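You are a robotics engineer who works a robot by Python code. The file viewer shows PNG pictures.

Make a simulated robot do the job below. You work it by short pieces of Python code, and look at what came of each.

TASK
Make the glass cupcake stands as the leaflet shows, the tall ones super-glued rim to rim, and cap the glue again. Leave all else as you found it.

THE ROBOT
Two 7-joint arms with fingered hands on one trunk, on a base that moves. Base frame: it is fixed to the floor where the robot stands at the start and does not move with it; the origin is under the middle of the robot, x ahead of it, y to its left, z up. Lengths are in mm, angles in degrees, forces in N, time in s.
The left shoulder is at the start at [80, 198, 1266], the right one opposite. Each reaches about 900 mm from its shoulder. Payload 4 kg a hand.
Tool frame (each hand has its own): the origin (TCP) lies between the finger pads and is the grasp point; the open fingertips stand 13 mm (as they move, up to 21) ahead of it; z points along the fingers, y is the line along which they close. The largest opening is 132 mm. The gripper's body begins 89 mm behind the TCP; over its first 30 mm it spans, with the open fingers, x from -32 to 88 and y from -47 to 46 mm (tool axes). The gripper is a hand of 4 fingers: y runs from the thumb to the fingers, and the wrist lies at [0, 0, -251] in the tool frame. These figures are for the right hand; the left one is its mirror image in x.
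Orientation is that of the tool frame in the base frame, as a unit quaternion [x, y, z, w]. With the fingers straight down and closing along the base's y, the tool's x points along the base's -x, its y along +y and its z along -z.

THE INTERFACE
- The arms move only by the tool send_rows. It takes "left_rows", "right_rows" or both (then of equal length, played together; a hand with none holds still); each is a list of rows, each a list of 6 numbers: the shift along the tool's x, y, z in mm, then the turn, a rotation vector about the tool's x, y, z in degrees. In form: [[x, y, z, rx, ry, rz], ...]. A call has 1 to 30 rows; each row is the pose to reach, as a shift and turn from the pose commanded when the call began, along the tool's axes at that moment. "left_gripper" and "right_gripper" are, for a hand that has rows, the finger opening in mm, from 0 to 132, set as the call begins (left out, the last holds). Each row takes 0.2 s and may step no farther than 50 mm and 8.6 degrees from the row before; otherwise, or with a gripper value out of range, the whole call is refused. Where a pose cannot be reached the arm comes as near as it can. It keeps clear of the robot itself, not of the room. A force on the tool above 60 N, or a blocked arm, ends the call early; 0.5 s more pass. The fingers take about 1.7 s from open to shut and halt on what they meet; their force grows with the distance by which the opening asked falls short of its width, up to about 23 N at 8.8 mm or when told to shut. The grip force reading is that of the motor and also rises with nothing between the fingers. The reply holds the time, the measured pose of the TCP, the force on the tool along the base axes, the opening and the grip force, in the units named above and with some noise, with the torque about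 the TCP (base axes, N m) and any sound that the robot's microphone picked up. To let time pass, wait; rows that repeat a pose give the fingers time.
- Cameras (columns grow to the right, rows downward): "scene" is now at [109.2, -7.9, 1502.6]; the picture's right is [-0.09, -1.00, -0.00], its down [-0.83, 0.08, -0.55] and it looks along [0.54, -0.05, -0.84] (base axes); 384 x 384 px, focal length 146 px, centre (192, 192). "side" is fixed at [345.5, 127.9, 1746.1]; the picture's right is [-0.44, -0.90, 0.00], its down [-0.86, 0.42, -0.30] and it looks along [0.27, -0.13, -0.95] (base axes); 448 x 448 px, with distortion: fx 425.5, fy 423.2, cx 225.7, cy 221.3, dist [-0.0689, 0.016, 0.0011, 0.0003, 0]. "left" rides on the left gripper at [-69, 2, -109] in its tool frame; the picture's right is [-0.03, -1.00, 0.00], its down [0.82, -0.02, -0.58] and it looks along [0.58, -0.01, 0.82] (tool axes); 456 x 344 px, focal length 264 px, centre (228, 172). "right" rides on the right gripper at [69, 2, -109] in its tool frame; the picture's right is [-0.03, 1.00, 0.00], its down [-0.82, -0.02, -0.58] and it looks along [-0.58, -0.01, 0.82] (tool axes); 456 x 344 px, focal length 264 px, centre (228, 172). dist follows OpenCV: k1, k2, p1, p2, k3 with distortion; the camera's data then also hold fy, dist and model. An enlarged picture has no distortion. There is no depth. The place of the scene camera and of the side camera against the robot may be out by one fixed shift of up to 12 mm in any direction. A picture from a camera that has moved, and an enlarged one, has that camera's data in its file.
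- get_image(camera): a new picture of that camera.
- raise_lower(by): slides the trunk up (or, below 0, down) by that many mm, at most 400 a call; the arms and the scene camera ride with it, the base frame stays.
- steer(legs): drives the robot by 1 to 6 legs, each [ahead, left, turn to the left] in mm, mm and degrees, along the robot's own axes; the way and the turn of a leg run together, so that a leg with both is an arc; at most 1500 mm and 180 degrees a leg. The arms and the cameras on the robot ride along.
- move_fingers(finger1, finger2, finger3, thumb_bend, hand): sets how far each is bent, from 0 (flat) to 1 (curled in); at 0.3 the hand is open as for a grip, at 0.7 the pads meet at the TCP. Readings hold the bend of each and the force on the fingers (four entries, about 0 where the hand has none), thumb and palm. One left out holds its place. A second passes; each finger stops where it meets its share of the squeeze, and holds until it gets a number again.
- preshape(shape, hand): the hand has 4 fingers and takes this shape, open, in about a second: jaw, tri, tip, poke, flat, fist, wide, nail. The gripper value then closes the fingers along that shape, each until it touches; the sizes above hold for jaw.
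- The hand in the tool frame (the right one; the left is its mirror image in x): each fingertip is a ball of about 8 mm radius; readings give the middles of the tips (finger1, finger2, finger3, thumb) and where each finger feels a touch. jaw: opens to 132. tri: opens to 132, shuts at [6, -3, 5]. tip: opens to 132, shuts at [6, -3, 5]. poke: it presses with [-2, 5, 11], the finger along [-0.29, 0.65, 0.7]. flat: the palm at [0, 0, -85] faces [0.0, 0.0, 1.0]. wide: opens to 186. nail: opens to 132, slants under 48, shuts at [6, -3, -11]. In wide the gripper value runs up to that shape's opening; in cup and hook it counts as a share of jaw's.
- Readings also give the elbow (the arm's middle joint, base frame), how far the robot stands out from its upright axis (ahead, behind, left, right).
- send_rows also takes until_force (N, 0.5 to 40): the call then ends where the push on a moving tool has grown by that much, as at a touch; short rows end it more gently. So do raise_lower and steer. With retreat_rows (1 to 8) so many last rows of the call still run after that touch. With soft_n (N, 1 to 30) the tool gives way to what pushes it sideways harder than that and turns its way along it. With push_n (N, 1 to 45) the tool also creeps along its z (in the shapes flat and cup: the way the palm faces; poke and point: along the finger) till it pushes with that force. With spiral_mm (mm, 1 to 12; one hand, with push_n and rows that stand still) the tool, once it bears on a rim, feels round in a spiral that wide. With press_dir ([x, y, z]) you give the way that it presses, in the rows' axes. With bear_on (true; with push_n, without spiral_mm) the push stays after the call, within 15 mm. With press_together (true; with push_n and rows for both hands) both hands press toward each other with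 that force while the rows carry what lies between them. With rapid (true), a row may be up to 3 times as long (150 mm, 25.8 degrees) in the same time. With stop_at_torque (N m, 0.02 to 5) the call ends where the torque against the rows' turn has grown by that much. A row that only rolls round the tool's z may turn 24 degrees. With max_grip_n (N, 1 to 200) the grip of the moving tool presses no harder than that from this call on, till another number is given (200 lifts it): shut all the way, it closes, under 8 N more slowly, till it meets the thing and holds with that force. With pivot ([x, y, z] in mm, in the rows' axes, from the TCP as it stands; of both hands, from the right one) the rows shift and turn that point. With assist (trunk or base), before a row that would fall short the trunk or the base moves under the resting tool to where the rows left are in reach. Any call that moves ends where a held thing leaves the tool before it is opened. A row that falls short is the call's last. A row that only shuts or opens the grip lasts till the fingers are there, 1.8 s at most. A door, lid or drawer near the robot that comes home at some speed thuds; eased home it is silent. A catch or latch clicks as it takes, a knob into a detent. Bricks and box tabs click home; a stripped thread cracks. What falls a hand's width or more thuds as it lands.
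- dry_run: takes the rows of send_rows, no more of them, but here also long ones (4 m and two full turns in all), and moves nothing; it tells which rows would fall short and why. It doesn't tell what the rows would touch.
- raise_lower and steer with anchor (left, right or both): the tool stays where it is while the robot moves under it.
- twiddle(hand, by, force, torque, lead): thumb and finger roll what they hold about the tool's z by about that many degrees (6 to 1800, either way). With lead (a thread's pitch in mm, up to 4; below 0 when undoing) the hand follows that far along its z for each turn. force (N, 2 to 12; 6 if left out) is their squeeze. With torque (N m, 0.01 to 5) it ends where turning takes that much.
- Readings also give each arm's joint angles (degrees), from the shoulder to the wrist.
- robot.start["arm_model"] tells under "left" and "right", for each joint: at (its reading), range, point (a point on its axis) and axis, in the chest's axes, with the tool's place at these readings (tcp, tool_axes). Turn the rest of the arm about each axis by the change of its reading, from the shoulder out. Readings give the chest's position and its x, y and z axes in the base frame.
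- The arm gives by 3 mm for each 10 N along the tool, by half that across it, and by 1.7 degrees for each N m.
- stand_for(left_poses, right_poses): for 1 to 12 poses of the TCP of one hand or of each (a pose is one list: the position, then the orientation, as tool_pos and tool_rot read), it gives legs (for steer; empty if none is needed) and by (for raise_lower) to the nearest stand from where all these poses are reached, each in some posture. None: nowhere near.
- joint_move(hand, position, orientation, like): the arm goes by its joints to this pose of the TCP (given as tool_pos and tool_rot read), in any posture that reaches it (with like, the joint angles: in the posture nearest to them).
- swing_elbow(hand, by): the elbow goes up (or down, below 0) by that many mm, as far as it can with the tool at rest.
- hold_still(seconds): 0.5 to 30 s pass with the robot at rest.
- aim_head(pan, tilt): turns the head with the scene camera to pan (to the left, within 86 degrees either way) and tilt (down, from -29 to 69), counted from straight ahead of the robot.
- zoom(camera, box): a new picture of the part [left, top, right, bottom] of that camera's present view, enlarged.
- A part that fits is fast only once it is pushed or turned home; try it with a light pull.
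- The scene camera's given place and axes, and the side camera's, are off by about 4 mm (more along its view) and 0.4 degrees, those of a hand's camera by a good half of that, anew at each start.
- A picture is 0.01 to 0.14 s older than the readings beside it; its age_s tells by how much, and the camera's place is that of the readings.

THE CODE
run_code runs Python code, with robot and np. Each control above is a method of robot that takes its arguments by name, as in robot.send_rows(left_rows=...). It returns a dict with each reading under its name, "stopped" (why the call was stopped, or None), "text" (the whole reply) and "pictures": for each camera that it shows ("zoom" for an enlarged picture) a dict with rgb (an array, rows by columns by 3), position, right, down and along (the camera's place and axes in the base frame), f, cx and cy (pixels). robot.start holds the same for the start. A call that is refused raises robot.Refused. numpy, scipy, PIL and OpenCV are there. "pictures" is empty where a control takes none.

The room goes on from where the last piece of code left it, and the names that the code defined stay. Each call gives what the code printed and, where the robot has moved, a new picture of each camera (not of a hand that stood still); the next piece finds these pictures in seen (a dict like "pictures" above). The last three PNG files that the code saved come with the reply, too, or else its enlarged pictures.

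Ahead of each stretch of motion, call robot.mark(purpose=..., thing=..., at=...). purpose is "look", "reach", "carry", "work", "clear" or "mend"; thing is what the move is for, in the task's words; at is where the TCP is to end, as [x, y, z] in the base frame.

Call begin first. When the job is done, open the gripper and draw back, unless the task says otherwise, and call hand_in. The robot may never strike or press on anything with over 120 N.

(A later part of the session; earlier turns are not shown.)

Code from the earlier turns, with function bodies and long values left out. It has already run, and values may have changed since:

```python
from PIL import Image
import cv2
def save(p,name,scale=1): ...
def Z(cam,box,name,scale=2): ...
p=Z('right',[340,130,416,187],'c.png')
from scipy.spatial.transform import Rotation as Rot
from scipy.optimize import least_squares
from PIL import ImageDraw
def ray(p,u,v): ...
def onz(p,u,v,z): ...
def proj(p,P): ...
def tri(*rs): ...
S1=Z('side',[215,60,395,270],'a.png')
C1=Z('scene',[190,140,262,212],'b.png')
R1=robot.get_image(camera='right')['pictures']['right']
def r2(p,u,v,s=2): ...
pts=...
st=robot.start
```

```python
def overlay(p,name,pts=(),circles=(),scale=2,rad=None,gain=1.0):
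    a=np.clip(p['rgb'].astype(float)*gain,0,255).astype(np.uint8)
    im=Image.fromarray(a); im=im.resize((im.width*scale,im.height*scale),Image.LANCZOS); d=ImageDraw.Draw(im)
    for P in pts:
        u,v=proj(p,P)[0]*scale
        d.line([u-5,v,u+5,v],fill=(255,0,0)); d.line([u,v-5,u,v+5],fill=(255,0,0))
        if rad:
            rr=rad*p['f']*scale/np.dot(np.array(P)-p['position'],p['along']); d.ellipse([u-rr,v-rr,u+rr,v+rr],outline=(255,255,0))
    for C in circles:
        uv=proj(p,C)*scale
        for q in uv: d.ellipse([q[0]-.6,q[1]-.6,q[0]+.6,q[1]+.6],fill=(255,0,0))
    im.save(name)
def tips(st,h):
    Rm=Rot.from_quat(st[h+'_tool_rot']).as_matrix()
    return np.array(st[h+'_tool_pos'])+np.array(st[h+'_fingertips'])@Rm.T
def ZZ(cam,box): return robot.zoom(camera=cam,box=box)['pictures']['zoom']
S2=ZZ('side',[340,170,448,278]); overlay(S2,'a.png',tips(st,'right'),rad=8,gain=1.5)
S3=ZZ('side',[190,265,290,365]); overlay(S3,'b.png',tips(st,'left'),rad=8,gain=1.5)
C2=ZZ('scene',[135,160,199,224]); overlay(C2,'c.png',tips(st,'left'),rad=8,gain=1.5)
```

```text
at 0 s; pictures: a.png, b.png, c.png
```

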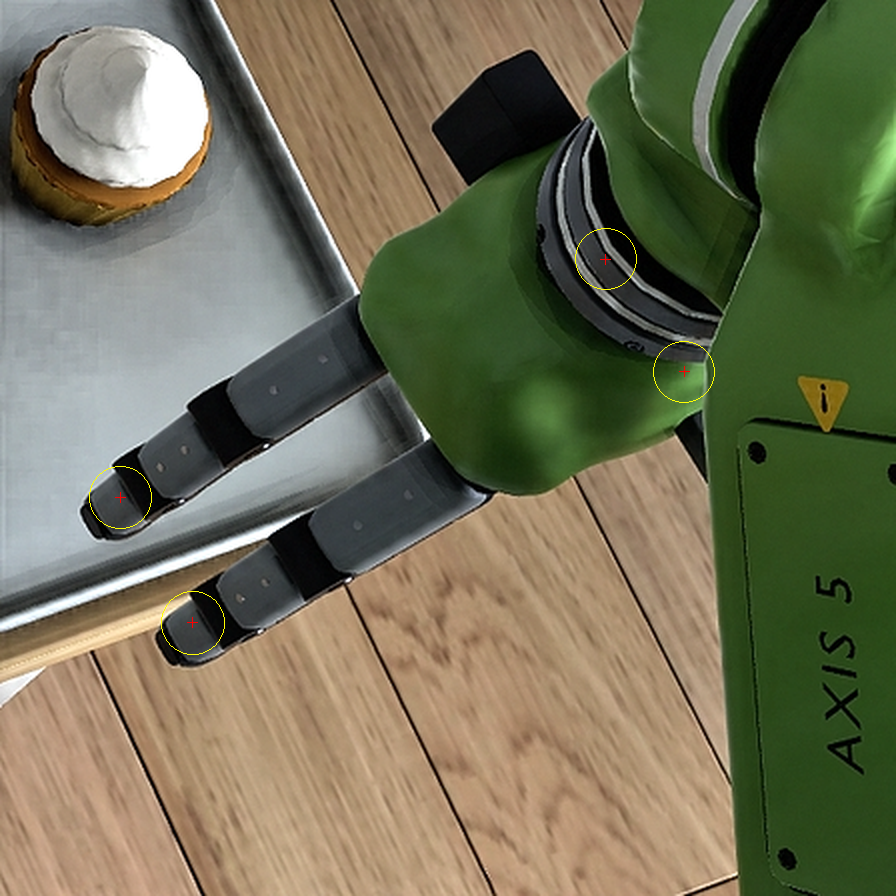

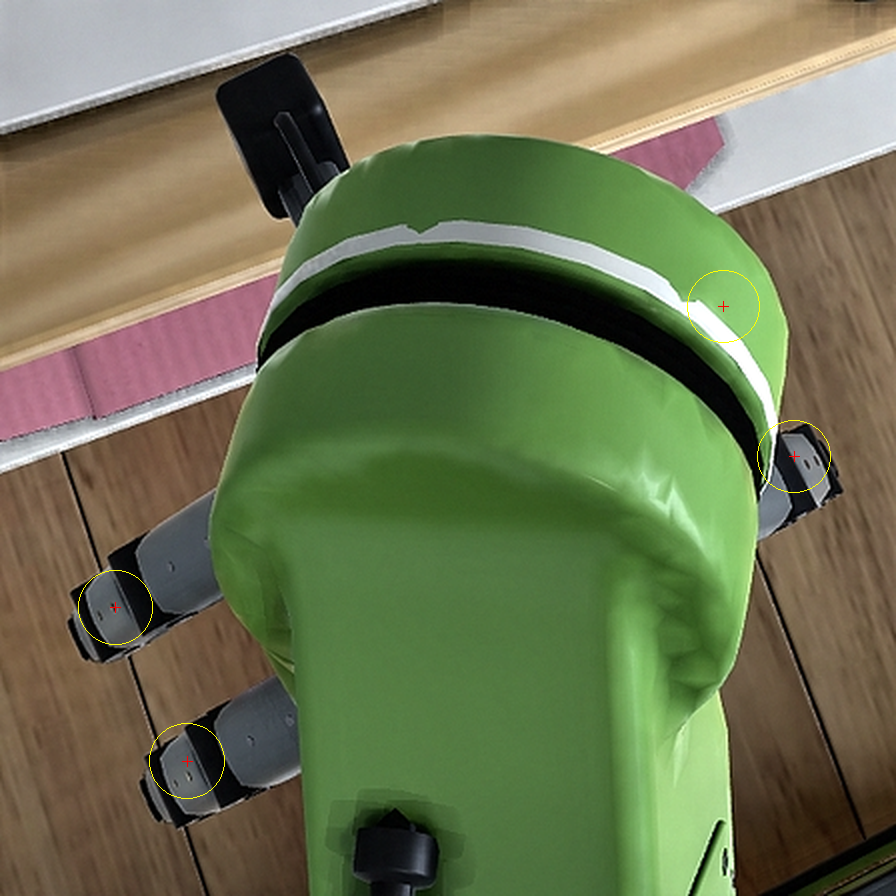

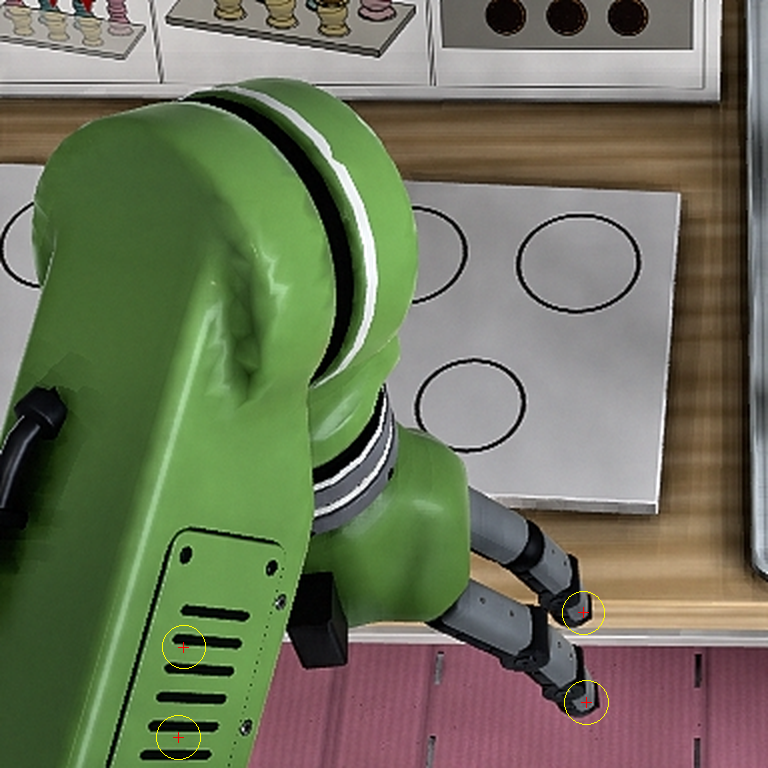

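```python
def mosaic(cam,box=None,zf=6):
    base=robot.get_image(camera=cam)['pictures'][cam]
    H,W=base['rgb'].shape[:2]
    if box is None: box=[0,0,W,H]
    tw,th=W/zf,H/zf
    F=base['f']*zf
    x0=(box[0]-base['cx'])*zf*1.0; y0=(box[1]-base['cy'])*zf*1.0
    pad=60 if 'dist' in base else 0
    MW=int((box[2]-box[0])*zf)+2*pad; MH=int((box[3]-box[1])*zf)+2*pad
    cx=-x0+pad; cy=-y0+pad
    acc=np.zeros((MH,MW,3),np.float32); wt=np.zeros((MH,MW),np.float32)
    nx=max(1,int(np.ceil((box[2]-box[0]-tw)/(tw*0.9)))+1); ny=max(1,int(np.ceil((box[3]-box[1]-th)/(th*0.9)))+1)
    for bx in np.linspace(box[0],max(box[0],box[2]-tw),nx):
        for by in np.linspace(box[1],max(box[1],box[3]-th),ny):
            p=ZZ(cam,[float(bx),float(by),float(min(W,bx+tw)),float(min(H,by+th))])
            s=F/p['f']
            # pixel centres at +0.5
            M=np.array([[s,0,(0.5-p['cx'])*s+cx-0.5],[0,s,(0.5-p['cy'])*s+cy-0.5]])
            h,w=p['rgb'].shape[:2]
            ww=np.outer(np.minimum(np.arange(h)+1,h-np.arange(h)).clip(0,20),np.minimum(np.arange(w)+1,w-np.arange(w)).clip(0,20)).astype(np.float32)
            wm=cv2.warpAffine(ww,M,(MW,MH))
            acc+=cv2.warpAffine(p['rgb'].astype(np.float32),M,(MW,MH),flags=cv2.INTER_CUBIC,borderMode=cv2.BORDER_REPLICATE)*wm[...,None]; wt+=wm
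    rgb=(acc/np.maximum(wt,1e-3)[...,None]).clip(0,255).astype(np.uint8)
    return dict(rgb=rgb,position=base['position'],right=base['right'],down=base['down'],along=base['along'],f=F,cx=cx,cy=cy,cam=cam)
def rect(p,xr,yr,z,res=0.5):
    xs=np.arange(xr[1],xr[0],-res)-res/2; ys=np.arange(yr[1],yr[0],-res)-res/2
    X,Y=np.meshgrid(xs,ys,indexing='ij')
    P=np.stack([X.ravel(),Y.ravel(),np.full(X.size,z)],1)
    uv=proj(p,P)-0.5
    dep=(P-p['position'])@p['along']; uv[dep<=0]=-10
    return cv2.remap(p['rgb'],uv[:,0].reshape(X.shape).astype(np.float32),uv[:,1].reshape(X.shape).astype(np.float32),cv2.INTER_CUBIC)
import time
t0=time.time()
MS=mosaic('side'); print(time.time()-t0)
MC=mosaic('scene',[40,100,330,310]); print(time.time()-t0)
MR=mosaic('right',zf=3); ML=mosaic('left',zf=3); print(time.time()-t0)
a=rect(MS,(380,1020),(-450,800),780,1.0); b=rect(MC,(380,1020),(-450,800),780,1.0)
Image.fromarray(np.vstack([a,b])).save('a.png')
ims=[rect(p,(-200,900),(-900,900),0,3.0) for p in (MS,MC,ML,MR)]
Image.fromarray(np.vstack([np.hstack(ims[:2]),np.hstack(ims[2:])])).save('b.png')
```

```text
137.63075375556946
163.77761936187744
193.13641786575317
at 0 s; pictures: a.png, b.png
```

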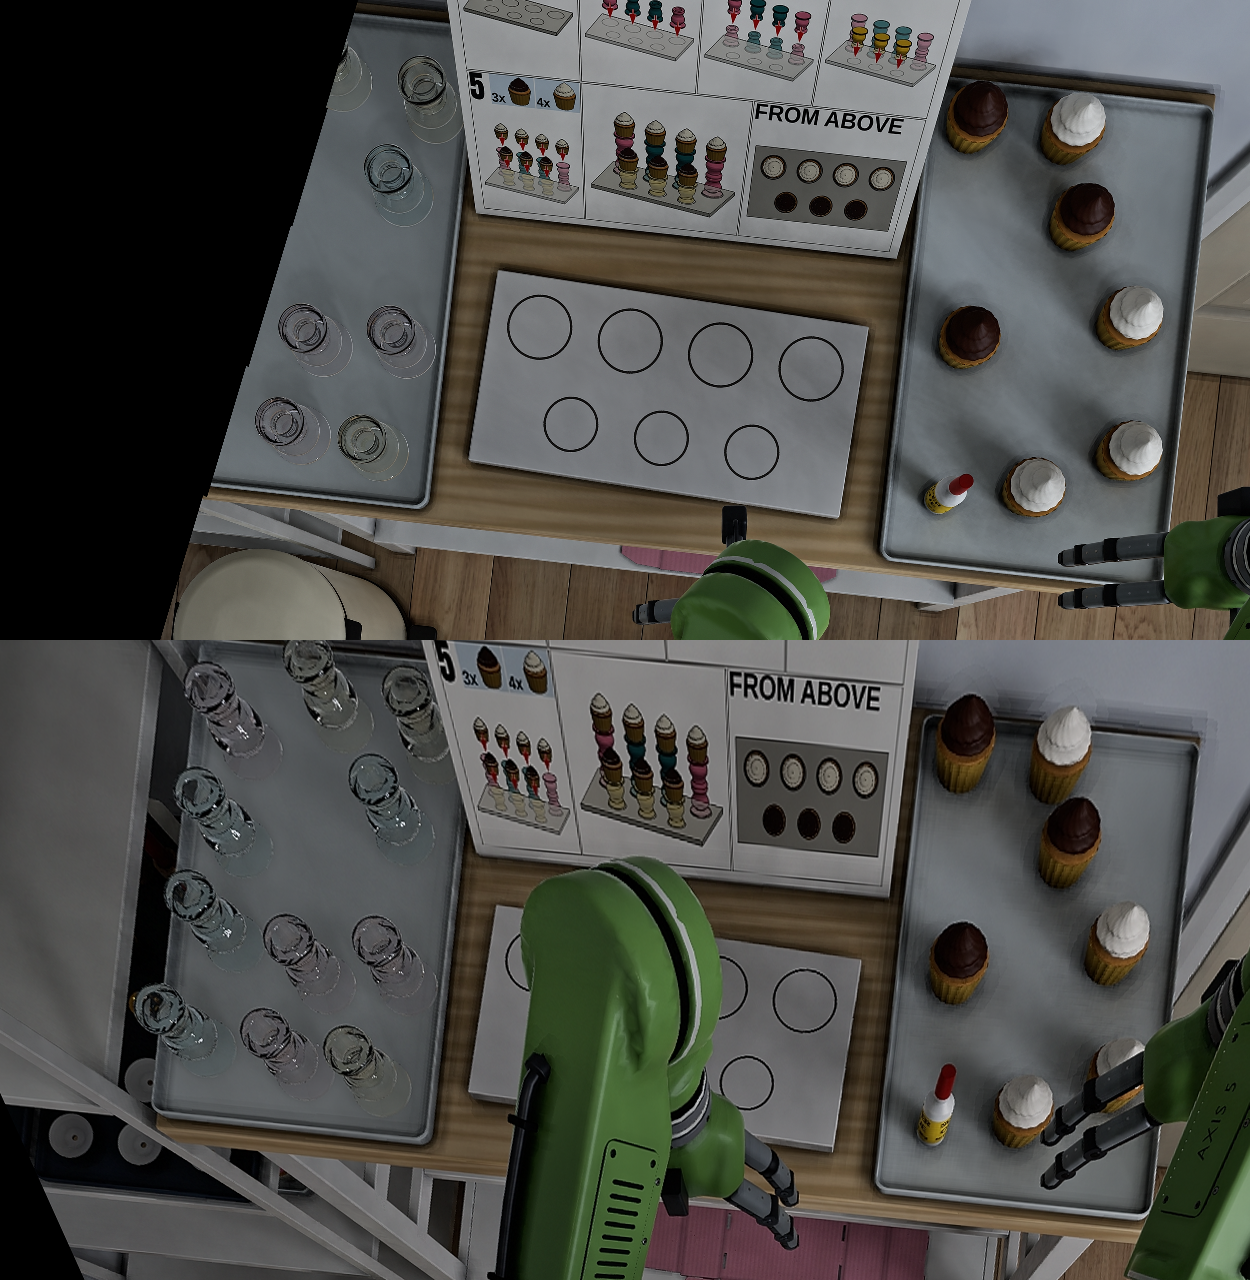

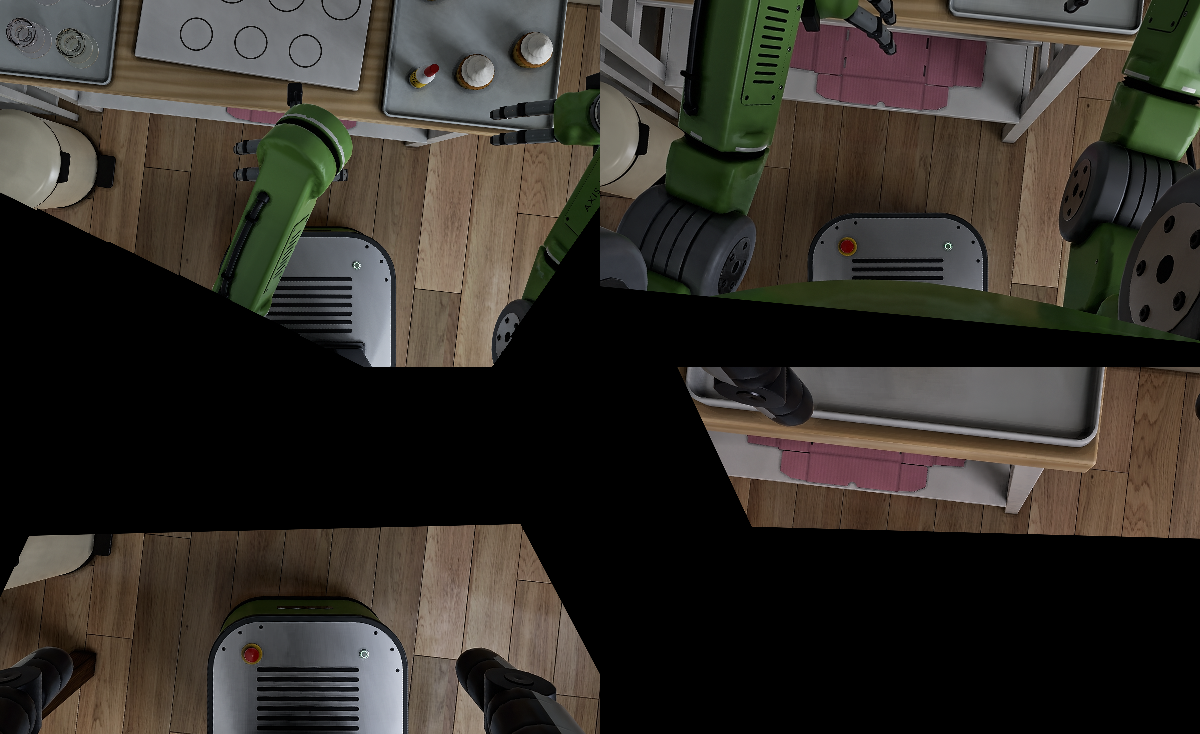

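```python
def hp(a,s=6):
    g=cv2.cvtColor(a,cv2.COLOR_RGB2GRAY).astype(np.float32); g=np.log(g+10)
    return cv2.GaussianBlur(g,(0,0),0.8)-cv2.GaussianBlur(g,(0,0),s)
def match(pa,pb,x,y,z,half,srch,res):
    a=rect(pa,(x-half,x+half),(y-half,y+half),z,res); b=rect(pb,(x-half-srch,x+half+srch),(y-half-srch,y+half+srch),z,res)
    if (a.sum(2)==0).mean()>0.01 or (b.sum(2)==0).mean()>0.2: return None
    m=cv2.matchTemplate(hp(b),hp(a),cv2.TM_CCOEFF_NORMED)
    i,j=np.unravel_index(m.argmax(),m.shape)
    if i in(0,m.shape[0]-1) or j in (0,m.shape[1]-1): return None
    di=0.5*(m[i-1,j]-m[i+1,j])/(m[i-1,j]-2*m[i,j]+m[i+1,j]); dj=0.5*(m[i,j-1]-m[i,j+1])/(m[i,j-1]-2*m[i,j]+m[i,j+1])
    mm=m.copy(); mm[max(0,i-4):i+5,max(0,j-4):j+5]=-1
    dx=srch-(i+di)*res; dy=srch-(j+dj)*res
    return dx,dy,m[i,j],m[i,j]-mm.max()
cams={'S':MS,'C':MC,'L':ML,'R':MR}
corr=[]
for A,B in [('S','C'),('S','L'),('C','L'),('S','R'),('C','R')]:
    out=[]
    for x in range(-100,900,70):
        for y in range(-900,700,70):
            r=match(cams[A],cams[B],x,y,0,50,40,2.0)
            if r and r[2]>0.55 and r[3]>0.04: out.append((x,y)+r)
    print(A,B,len(out))
    for o in out: print('   ',np.round(o,2).tolist())
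    corr+= [(A,B,o) for o in out]
```

```text
S C 19
    [40.0, -480.0, 16.97, 10.38, 0.62, 0.18]
    [40.0, -410.0, 16.05, 7.55, 0.86, 0.07]
    [40.0, -340.0, 16.34, 8.38, 0.78, 0.33]
    [40.0, -200.0, 29.62, 27.1, 0.59, 0.22]
    [40.0, -130.0, 29.65, 25.81, 0.74, 0.07]
    [110.0, -410.0, 15.46, 9.57, 0.65, 0.47]
    [110.0, -130.0, 28.68, 25.23, 0.59, 0.06]
    [180.0, -410.0, 14.27, 10.29, 0.79, 0.1]
    [180.0, -340.0, 12.66, 10.2, 0.89, 0.08]
    [250.0, -410.0, 14.09, 10.33, 0.9, 0.06]
    [250.0, -340.0, 13.78, 10.23, 0.91, 0.04]
    [250.0, -270.0, 33.37, 6.1, 0.76, 0.1]
    [250.0, 290.0, 12.75, 1.85, 0.83, 0.06]
    [320.0, -410.0, 15.77, 10.32, 0.93, 0.05]
    [320.0, -340.0, 15.75, 10.21, 0.93, 0.05]
    [320.0, -270.0, 16.46, 8.23, 0.9, 0.04]
    [390.0, -480.0, 37.44, 9.83, 0.69, 0.05]
    [460.0, -200.0, 6.02, 10.1, 0.57, 0.12]
    [740.0, -270.0, -30.77, 10.04, 0.73, 0.05]
S L 26
    [-100.0, -410.0, 1.18, 1.36, 0.81, 0.31]
    [-30.0, -410.0, 0.83, 1.82, 0.68, 0.35]
    [-30.0, -130.0, 3.95, -20.27, 0.56, 0.04]
    [40.0, -410.0, 1.93, 4.16, 0.9, 0.21]
    [110.0, -410.0, 1.32, 1.5, 0.64, 0.49]
    [110.0, -340.0, 33.57, -2.06, 0.87, 0.1]
    [180.0, -550.0, -0.07, 1.98, 0.93, 0.04]
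    [180.0, -410.0, 0.28, 1.95, 0.85, 0.11]
    [180.0, -340.0, -1.21, 1.92, 0.95, 0.04]
    [180.0, 290.0, 2.17, 0.02, 0.81, 0.13]
    [180.0, 430.0, 0.51, -0.57, 0.9, 0.17]
    [250.0, -690.0, 1.11, 2.37, 0.62, 0.13]
    [250.0, -620.0, 1.24, 2.04, 0.94, 0.17]
    [250.0, -410.0, -0.03, 1.95, 0.96, 0.07]
    [250.0, -340.0, -0.1, 1.98, 0.98, 0.04]
    [250.0, -200.0, -8.22, 2.29, 0.84, 0.28]
    [250.0, -60.0, -11.82, 2.39, 0.57, 0.06]
    [250.0, 290.0, -0.47, -0.47, 0.88, 0.06]
    [250.0, 430.0, 5.09, -2.06, 0.76, 0.05]
    [250.0, 570.0, 1.54, -1.76, 0.89, 0.14]
    [320.0, -620.0, 2.63, 2.08, 0.97, 0.1]
    [320.0, -410.0, 0.63, 1.96, 0.98, 0.06]
    [320.0, -340.0, 0.62, 1.93, 0.98, 0.05]
    [320.0, 220.0, 0.36, -0.01, 0.75, 0.04]
    [320.0, 570.0, -3.6, 7.1, 0.75, 0.3]
    [320.0, 640.0, -2.81, 5.06, 0.92, 0.27]
C L 17
    [110.0, -410.0, -13.82, -8.18, 0.69, 0.44]
    [110.0, 360.0, -9.87, -2.12, 0.92, 0.17]
    [180.0, -410.0, -13.79, -8.43, 0.75, 0.4]
    [180.0, -340.0, -13.39, -8.27, 0.9, 0.08]
    [180.0, 360.0, -10.58, -2.22, 0.93, 0.08]
    [250.0, -410.0, -13.09, -8.45, 0.65, 0.32]
    [250.0, -340.0, -13.73, -8.22, 0.95, 0.07]
    [250.0, -270.0, -25.78, 27.72, 0.59, 0.06]
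    [250.0, 290.0, -7.4, -3.44, 0.67, 0.05]
    [320.0, -410.0, -14.62, -8.37, 0.87, 0.05]
    [320.0, -340.0, -14.95, -8.4, 0.93, 0.04]
    [320.0, -130.0, -10.59, -6.12, 0.88, 0.08]
    [320.0, -60.0, -9.26, -5.95, 0.91, 0.04]
    [320.0, 10.0, -12.99, -4.27, 0.86, 0.1]
    [320.0, 80.0, -11.98, -3.98, 0.91, 0.08]
    [320.0, 150.0, -9.13, -4.04, 0.84, 0.12]
    [320.0, 220.0, -6.84, -3.97, 0.91, 0.06]
S R 10
    [460.0, -270.0, 3.55, 0.65, 0.78, 0.18]
    [460.0, -200.0, 3.89, 0.22, 0.77, 0.13]
    [530.0, 150.0, 4.7, -2.16, 0.77, 0.05]
    [530.0, 220.0, 3.95, -1.84, 0.8, 0.14]
    [530.0, 290.0, 3.87, -2.32, 0.86, 0.2]
    [530.0, 360.0, 4.42, -2.22, 0.85, 0.16]
    [530.0, 430.0, 5.13, -2.73, 0.72, 0.12]
    [600.0, -130.0, -8.09, -36.75, 0.57, 0.05]
    [880.0, -900.0, -2.39, 3.77, 0.74, 0.05]
    [880.0, -830.0, -2.22, 3.43, 0.55, 0.09]
C R 5
    [460.0, -410.0, 5.82, -12.12, 0.82, 0.08]
    [530.0, -550.0, -10.61, -11.9, 0.96, 0.05]
    [530.0, 290.0, -37.4, -1.71, 0.71, 0.28]
    [530.0, 360.0, -34.98, -1.95, 0.7, 0.24]
    [600.0, -550.0, -12.05, -11.9, 0.59, 0.14]
at 0 s; pictures: none, as the robot has not moved
```

```python
obs=[]  # list of (dict cam->uv, onfloor)
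good={('S','C'):lambda o:(10<o[2]<18 and 1<o[3]<11.5),('S','L'):lambda o:abs(o[2])<3 and abs(o[3])<3,('C','L'):lambda o:-15<o[2]<-9 and -9<o[3]<0 and not(o[0]==320 and abs(o[1])<250),('S','R'):lambda o:abs(o[2])<6 and abs(o[3])<4,('C','R'):lambda o:-13<o[2]<-10}
for A,B,o in corr:
    if good[(A,B)](o):
        obs.append(({A:proj(cams[A],[o[0],o[1],0])[0],B:proj(cams[B],[o[0]+o[2],o[1]+o[3],0])[0]},True))
print(len(obs))
for (x,y,z,h) in [(690,-65,785,14),(650,-10,785,36),(568,48,785,30),(505,-38,785,12),(745,300,785,12),(560,328,785,12),(520,375,790,14),(470,-88,790,14),(915,-405,790,14)]:
    r=match(MS,MC,x,y,z,h,20,0.5); print((x,y),r and np.round(r,2).tolist())
    if r and r[2]>0.6: obs.append(({'S':proj(MS,[x,y,z])[0],'C':proj(MC,[x+r[0],y+r[1],z])[0]},False))
# leaflet by SIFT
sift=cv2.SIFT_create()
ga=cv2.cvtColor(MS['rgb'],cv2.COLOR_RGB2GRAY); gb=cv2.cvtColor(MC['rgb'],cv2.COLOR_RGB2GRAY)
ga_s=cv2.resize(ga,None,fx=0.5,fy=0.5,interpolation=cv2.INTER_AREA)
ka,da=sift.detectAndCompute(ga_s,None); kb,db=sift.detectAndCompute(gb,None)
ms=[m for m,n in cv2.BFMatcher().knnMatch(da,db,k=2) if m.distance<0.75*n.distance]
pa=np.array([(np.array(ka[m.queryIdx].pt)+0.25)*2 for m in ms]); pb=np.array([np.array(kb[m.trainIdx].pt)+0.25 for m in ms])
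Hh,inl=cv2.findHomography(pa,pb,cv2.RANSAC,1.5); inl=inl.ravel()>0; print(len(ms),inl.sum())
for a_,b_ in list(zip(pa[inl],pb[inl]))[::max(1,inl.sum()//15)]:
    obs.append(({'S':a_,'C':b_},False))
# crops for cupcake tips
def crop(p,P,half_mm,out=300):
    uv=proj(p,P)[0]; s=p['f']/np.dot(np.array(P)-p['position'],p['along']); h=half_mm*s
    k=out/(2*h)
    M=np.array([[k,0,(0.5-uv[0]+h)*k-0.5],[0,k,(0.5-uv[1]+h)*k-0.5]])
    q=dict(p); q['rgb']=cv2.warpAffine(p['rgb'],M,(out,out),flags=cv2.INTER_CUBIC); q['f']=p['f']*k; q['cx']=(p['cx']-uv[0]+h)*k; q['cy']=(p['cy']-uv[1]+h)*k
    return q
P3=[(527,-224,846),(564,-318,846),(694,-319,845),(466,-85,785)]
CR=[[crop(p,P,25) for P in P3] for p in (MS,MC,MR)]
Image.fromarray(np.vstack([np.hstack([c['rgb'] for c in row]) for row in CR])).save('a.png')
```

```text
50
(690, -65) [4.84, 6.04, 0.84, 0.28]
(650, -10) [5.72, 5.55, 0.76, 0.64]
(568, 48) [6.82, 4.26, 0.77, 0.64]
(505, -38) [3.96, 5.33, 0.8, 0.12]
(745, 300) [2.86, 0.57, 0.89, 0.32]
(560, 328) [6.93, -0.81, 0.81, 0.18]
(520, 375) [4.38, -5.84, 0.46, 0.05]
(470, -88) [6.04, 4.61, 0.83, 0.27]
(915, -405) [-1.95, 14.06, 0.43, 0.08]
446 235
at 0 s; pictures: a.png
```

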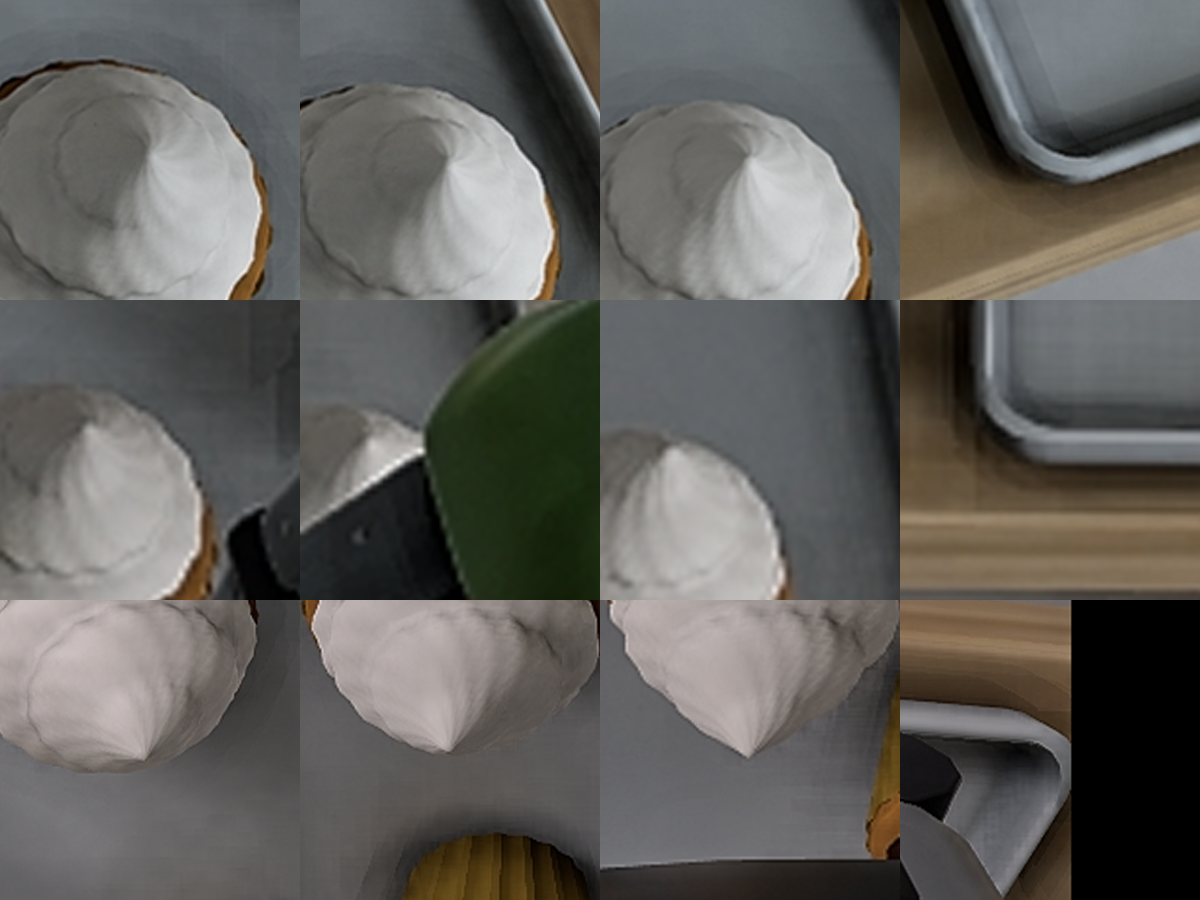

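```python
def uncrop(q,p,u,v): return np.array([(u-q['cx'])/q['f']*p['f']+p['cx'],(v-q['cy'])/q['f']*p['f']+p['cy']])
man=[((150,150),(92,127),(144,160)),((148,150),(70,121),(147,153)),((148,152),(70,141),(149,158))]
obs2=list(obs)
for i,m in enumerate(man):
    d={k:uncrop(CR[j][i],cams[k],*m[j]) for j,k in enumerate('SCR')}
    obs2+= [(d,False)]*2
def adj(p,e):
    q=dict(p); Rr=Rot.from_rotvec(np.radians(e[3:])).as_matrix()
    q['position']=np.array(p['position'])+e[:3]
    for k in('right','down','along'): q[k]=Rr@np.array(p[k])
    return q
def resid(x,show=False):
    cs={k:adj(cams[k],x[6*i:6*i+6]) for i,k in enumerate('SCLR')}
    out=[]
    for d,fl in obs2:
        rs=[ray(cs[k],*uv) for k,uv in d.items()]
        if fl: P=np.mean([o+dd*(0-o[2])/dd[2] for o,dd in rs],0)
        else: P=tri(*rs)[0]
        for k,uv in d.items():
            e=(proj(cs[k],P)[0]-uv)/cs[k]['f']*np.dot(P-cs[k]['position'],cs[k]['along'])
            out+=list(e/(0.6 if fl else 0.3))
        if show and not fl: print(P,np.round(out[-2*len(d):],1))
    out+=list(x[0:3]/8)+list(x[3:6]/0.3)+list(x[6:9]/8)+list(x[9:12]/0.3)+list((x[0:3]-x[6:9])/6)
    for i in (2,3): out+=list(x[6*i:6*i+3]/1.6)+list(x[6*i+3:6*i+6]/0.17)
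    return np.array(out)
sol=least_squares(resid,np.zeros(24),loss='soft_l1')
print(np.round(sol.x.reshape(4,6),2).tolist()); rr=resid(sol.x,True); print(np.sqrt(np.mean(rr**2)))
cov=np.linalg.inv(sol.jac.T@sol.jac); print(np.round(np.sqrt(np.diag(cov)).reshape(4,6),2).tolist())
E={k:sol.x[6*i:6*i+6] for i,k in enumerate('SCLR')}
MSa=adj(MS,E['S']); MCa=adj(MC,E['C']); MRa=adj(MR,E['R'])
```

```text
[[2.6, -5.94, -6.24, 0.24, 0.03, -0.01], [-9.2, -2.74, 10.04, -0.02, 0.08, -0.29], [0.07, -1.4, -0.46, 0.14, -0.06, -0.02], [0.07, 2.49, 0.62, -0.02, 0.09, 0.19]]
[687.8 -65.  789.7] [ 0.7 -0.5 -0.8  0.3]
[647.9 -10.2 791.1] [-0.   0.2  0.1 -0.1]
[567.   47.1 791.1] [-0.2  0.5  0.4 -0.2]
[506.2 -38.8 781.2] [-1.5  1.8  2.1 -1.1]
[742.5 296.  790.3] [-0.1  0.2  0.1 -0.2]
[559.3 323.  792.6] [ 0.6 -0.6 -0.9  0.4]
[471.4 -89.2 787.5] [ 0.7 -0.5 -0.8  0.4]
[ 935.6  298.5 1009.1] [ 0.3 -0.4 -0.7  0.1]
[901.8 281.  955.8] [-0.1  0.  -0.1 -0.1]
[ 938.2  203.6 1030. ] [-0.1 -0.  -0.1 -0.1]
[ 932.2  174.6 1028.5] [-0.2  0.1  0.  -0.2]
[836.8 245.8 848.6] [-0.4  0.4  0.4 -0.3]
[887.2 172.6 951.8] [-0.  -0.  -0.1 -0.1]
[ 924.6  104.  1029.8] [-0.1  0.  -0.  -0.1]
[ 926.5   74.8 1036.8] [-0.4  0.3  0.4 -0.3]
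[879.5  75.3 957.2] [ 0.  -0.1 -0.1 -0. ]
[ 916.    21.7 1028.3] [-0.  -0.1 -0.1 -0.1]
[ 914.     2.5 1028.3] [ 0.1 -0.2 -0.2 -0. ]
[840.   34.3 894.2] [ 0.1 -0.1 -0.2 -0. ]
[869.   -2.3 950.9] [-0.4  0.4  0.5 -0.3]
[ 908.6  -56.3 1031.6] [ 0.3 -0.3 -0.4  0.1]
[831.7 -29.8 894.7] [ 0.5 -0.5 -0.7  0.3]
[829.6 -67.  898.5] [ 0.3 -0.2 -0.4  0.1]
[ 526.7 -222.6  848.1] [ 1.1  0.9 -1.1 -1.9 -0.4 -1.1]
[ 526.7 -222.6  848.1] [ 1.1  0.9 -1.1 -1.9 -0.4 -1.1]
[ 564.2 -315.3  847.3] [-0.7 -0.9  0.8  2.6  0.2  1.7]
[ 564.2 -315.3  847.3] [-0.7 -0.9  0.8  2.6  0.2  1.7]
[ 691.6 -315.4  847.6] [-0.2  0.3  0.6 -0.3  0.2 -0.1]
[ 691.6 -315.4  847.6] [-0.2  0.3  0.6 -0.3  0.2 -0.1]
0.7660943301166726
[[2.64, 2.85, 2.26, 0.1, 0.12, 0.13], [2.33, 2.8, 2.0, 0.1, 0.13, 0.13], [1.45, 2.14, 1.3, 0.11, 0.12, 0.13], [1.42, 2.51, 1.33, 0.1, 0.12, 0.13]]
at 0 s; pictures: none, as the robot has not moved
```

```python
def resid2(x):
    r=resid(x); r=r.copy(); r[-15:-12]=0; return r
sol=least_squares(resid2,sol.x,loss='soft_l1'); print(np.round(sol.x.reshape(4,6),2).tolist())
E={k:sol.x[6*i:6*i+6] for i,k in enumerate('SCLR')}
MSa=adj(MS,E['S']); MCa=adj(MC,E['C']); MRa=adj(MR,E['R'])
def circ(c,r,n=72):
    t=np.linspace(0,2*np.pi,n,endpoint=False); return np.array(c,float)+np.stack([r*np.cos(t),r*np.sin(t),0*t],1)
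def draw(q,circles=(),pts=(),gain=1.6,col=(255,0,0)):
    im=Image.fromarray(np.clip(q['rgb'].astype(float)*gain,0,255).astype(np.uint8)); d=ImageDraw.Draw(im)
    for C in circles:
        for u,v in proj(q,C): d.ellipse([u-1.2,v-1.2,u+.2,v+.2],fill=col)
    for P in pts:
        u,v=proj(q,P)[0]-0.5; d.line([u-5,v,u+5,v],fill=col); d.line([u,v-5,u,v+5],fill=col)
    return np.array(im)
G0=[(570,420),(670,390),(835,393)]
qs=[[crop(p,(g[0],g[1],810),55,440) for g in G0] for p in (MSa,MCa)]
Image.fromarray(np.vstack([np.hstack([draw(c) for c in row]) for row in qs])).save('a.png')
```

```text
[[3.01, -5.92, -6.28, 0.24, 0.05, -0.03], [-8.96, -2.6, 10.13, -0.02, 0.1, -0.3], [0.03, -1.41, -0.48, 0.14, -0.05, -0.04], [0.09, 2.49, 0.63, -0.02, 0.11, 0.18]]
at 0 s; pictures: a.png
```

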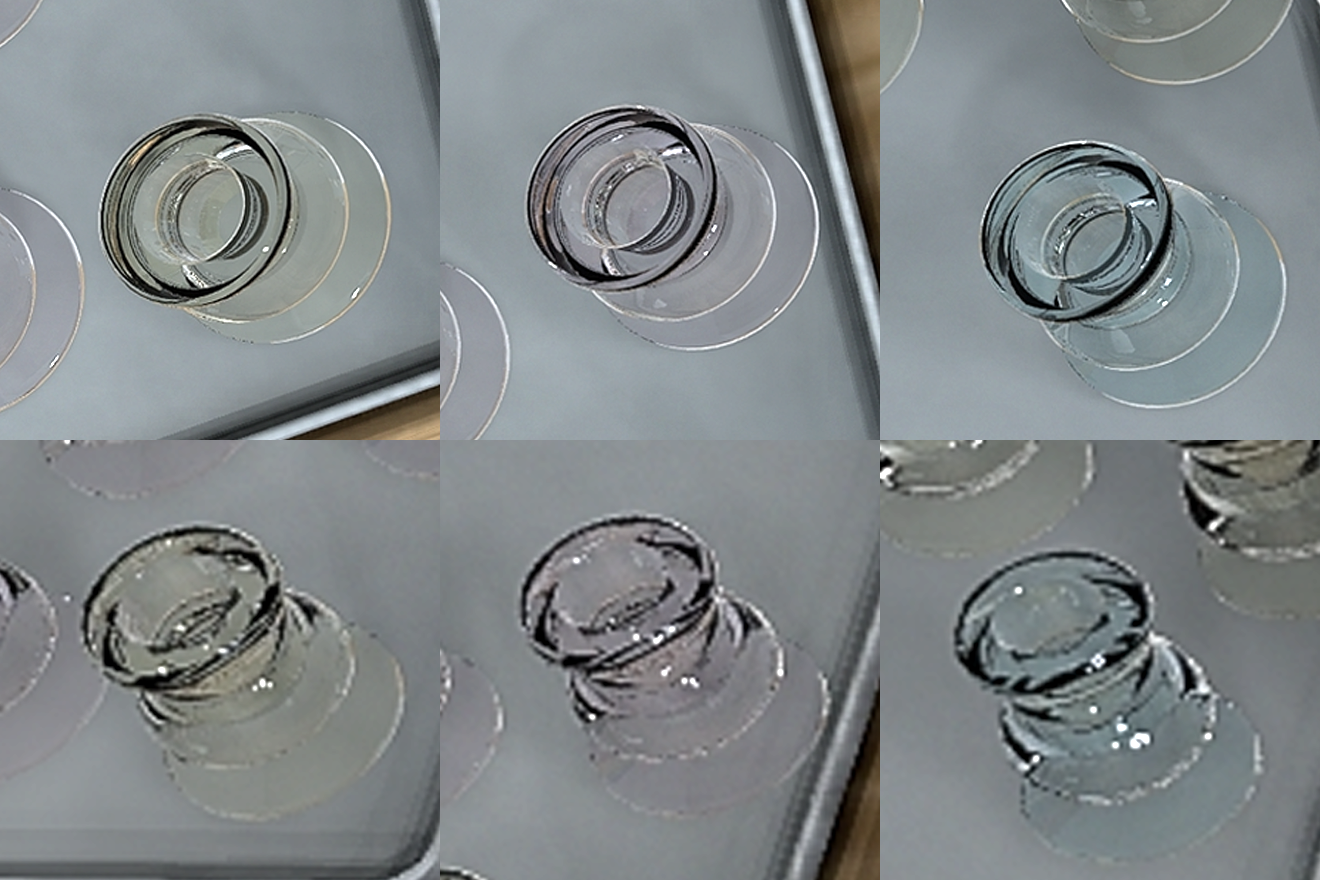

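```python
D={0:{'S':dict(foot=[(391,230),(356,310),(280,343),(220,332),(300,112),(365,155)],rim=[(98,215),(200,113),(293,205),(190,307),(128,142)],belly=[(349,215),(310,298),(245,322),(300,130)],hole=[(155,210),(198,160),(243,205),(200,255)]),
      'C':dict(foot=[(405,705),(365,785),(260,820),(180,795)],rim=[(82,628),(200,523),(283,575),(140,690)],belly=[(355,670),(310,740),(230,765)])},
   1:{'S':dict(foot=[(820,225),(785,315),(703,350),(640,333),(790,160)],rim=[(527,200),(628,105),(717,197),(618,293)],belly=[(777,215),(740,297),(675,321)]),
      'C':dict(foot=[(830,705),(790,780),(690,815),(610,795)],rim=[(519,610),(640,513),(719,570),(575,670)],belly=[(783,665),(740,735),(660,760)])},
   2:{'S':dict(foot=[(1287,290),(1250,375),(1170,408),(1100,388),(1250,212)],rim=[(980,235),(1082,140),(1172,228),(1075,322)],belly=[(1240,270),(1205,343),(1135,369)]),
      'C':dict(foot=[(1260,762),(1220,832),(1125,862),(1040,840),(1022,800)],rim=[(953,640),(1070,550),(1155,610),(1010,695)],belly=[(1217,720),(1175,782),(1095,803)])}}
def gres(x):
    out=[]; prm=dict(foot=x[6:8],rim=x[8:10],belly=x[10:12],hole=(x[8]+3,x[12]))
    for g in D:
        for j,c in enumerate('SC'):
            for part,pp in D[g][c].items():
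                for u,v in pp:
                    P=onz(qs[j][g],u-440*g,v-440*j,prm[part][0]); out.append(np.hypot(*(P[:2]-x[2*g:2*g+2]))-prm[part][1])
    return np.array(out)
s=least_squares(gres,np.r_[np.ravel(G0),782,29,838,23,805,24,11.]); print(s.x, np.std(s.fun))
gx=s.x
Image.fromarray(np.vstack([np.hstack([draw(c,[circ((*gx[2*g:2*g+2],gx[k]),gx[k+1]) for k in (6,8,10)]) for g,c in enumerate(row)]) for row in qs])).save('a.png')
# leaflet's drawing of the glass, square on
p=ZZ('scene',[153,131,183,143]); save(p,'b.png',3)
```

```text
[567.9 415.3 669.7 388.4 820.2 390.6 782.4  29.  837.8  23.6 799.7  24.   11. ] 0.7426062413957141
at 0 s; pictures: a.png, b.png
```

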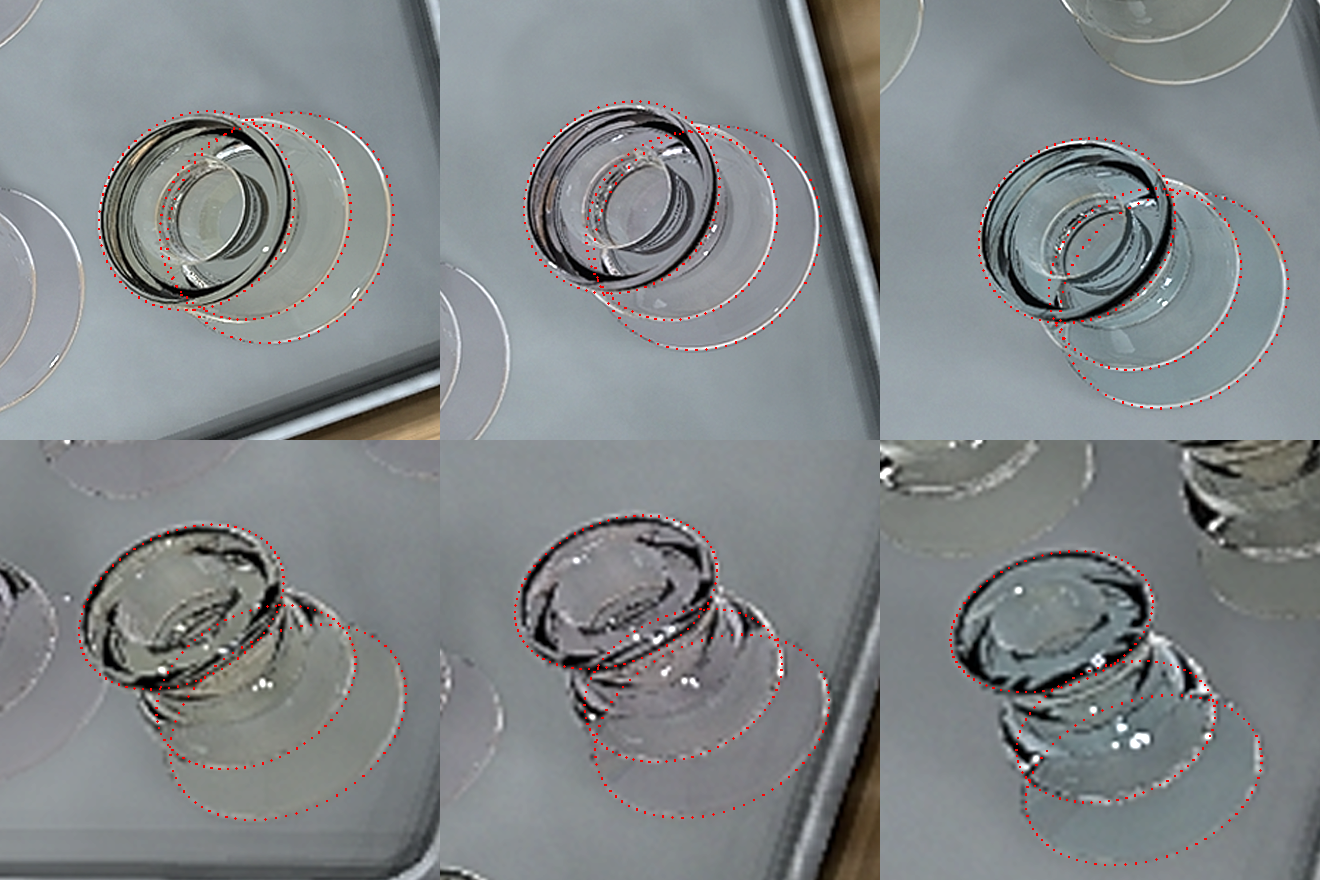

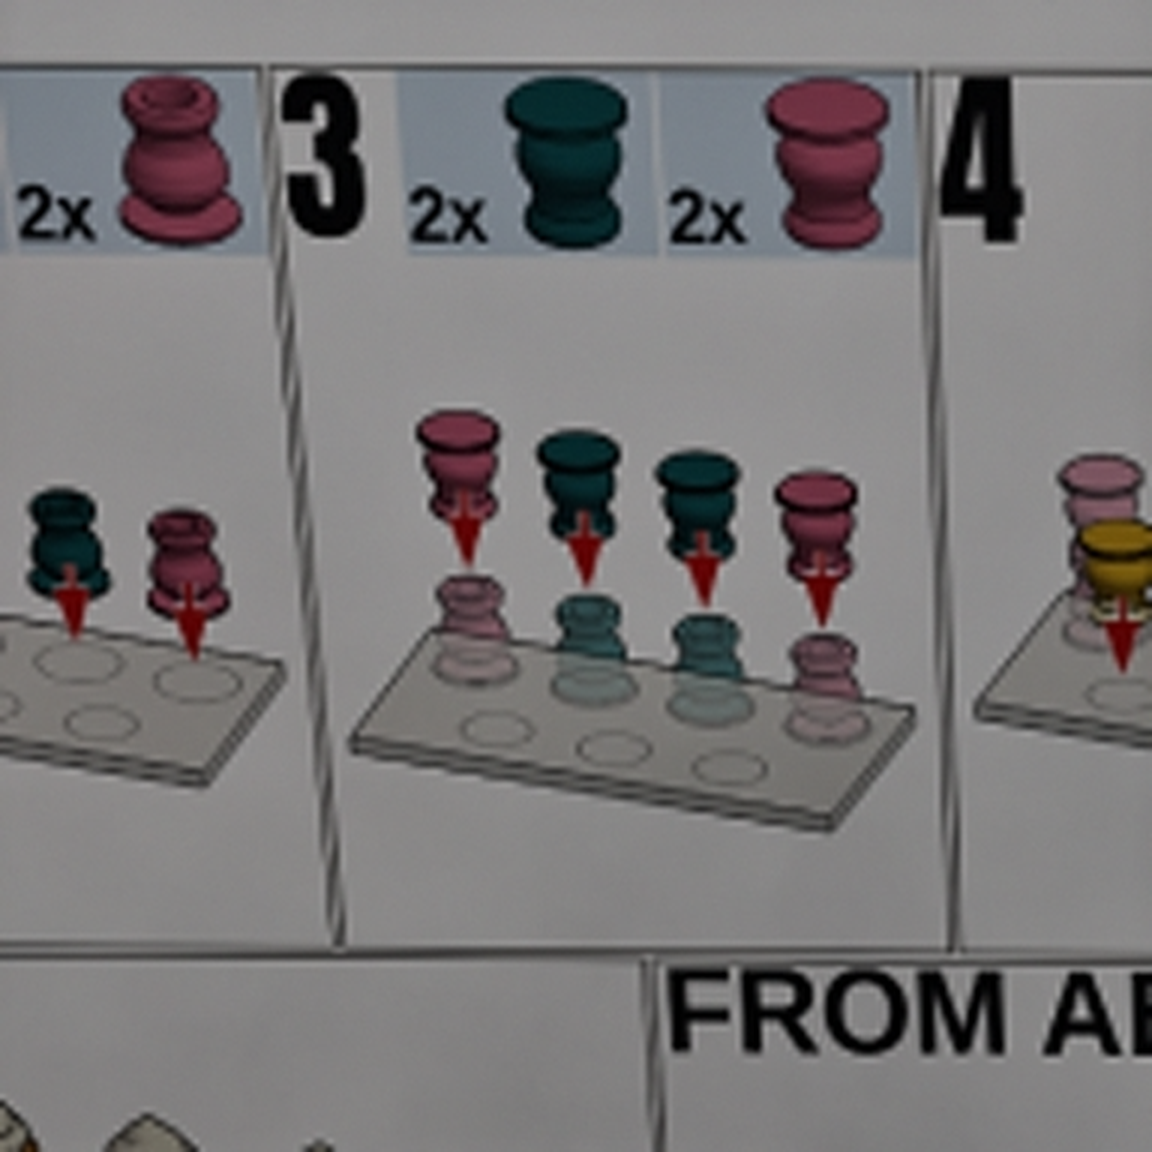

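```python
a=rect(MCa,(500,1040),(330,720),838,0.5)
a=np.clip(a*1.6,0,255).astype(np.uint8)
hsv=cv2.cvtColor(cv2.GaussianBlur(a,(0,0),3),cv2.COLOR_RGB2LAB).astype(float)
bg=np.median(hsv.reshape(-1,3),0); hsv[...,1:]=128+(hsv[...,1:]-bg[1:])*6
b=cv2.cvtColor(hsv.clip(0,255).astype(np.uint8),cv2.COLOR_LAB2RGB)
Image.fromarray(np.hstack([a,b])).save('a.png')
# rings
def fitring(p,c,r,z):
    g=cv2.cvtColor(p['rgb'],cv2.COLOR_RGB2GRAY).astype(np.float32)
    for it in range(2):
        P=[]
        for t in np.linspace(0,2*np.pi,72,endpoint=False):
            rs=np.arange(r-8,r+8,0.2); Q=np.stack([c[0]+rs*np.cos(t),c[1]+rs*np.sin(t),0*rs+z],1); uv=proj(p,Q)-0.5
            v=cv2.remap(g,uv[None,:,0].astype(np.float32),uv[None,:,1].astype(np.float32),cv2.INTER_LINEAR)[0]
            v=np.convolve(v,np.ones(5)/5,'same'); v[:3]=v[-3:]=999
            P.append(Q[v.argmin(),:2])
        P=np.array(P); s=least_squares(lambda x:np.hypot(*(P-x[:2]).T)-x[2],[c[0],c[1],r],loss='cauchy',f_scale=0.5); c=s.x[:2]; r=s.x[2]
    return s.x
rings=[]
for (u,v,r) in [(540,327,32),(630,341,32),(721,355,32),(811,369,32),(571,424,27),(661,438,27),(752,452,27)]:
    c=onz(MSa,*proj(MS,[1020-v,800-u,780])[0],790)
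    x=fitring(MSa,c[:2],r,790); rings.append(x); print(x)
for i in (3,6): print('scene',fitring(MCa,rings[i][:2],rings[i][2],790))
Image.fromarray(np.clip(MCa['rgb']*1.3,0,255).astype(np.uint8)).save('b.png')
```

```text
[689.3 255.7  31. ]
[675.5 167.1  31. ]
[661.6  78.2  31. ]
[647.8 -10.9  31. ]
[593.6 225.1  26. ]
[579.9 136.4  26.2]
[565.8  47.4  26.2]
scene [648.  -10.6  31. ]
scene [566.3  47.8  26.1]
at 0 s; pictures: a.png, b.png
```

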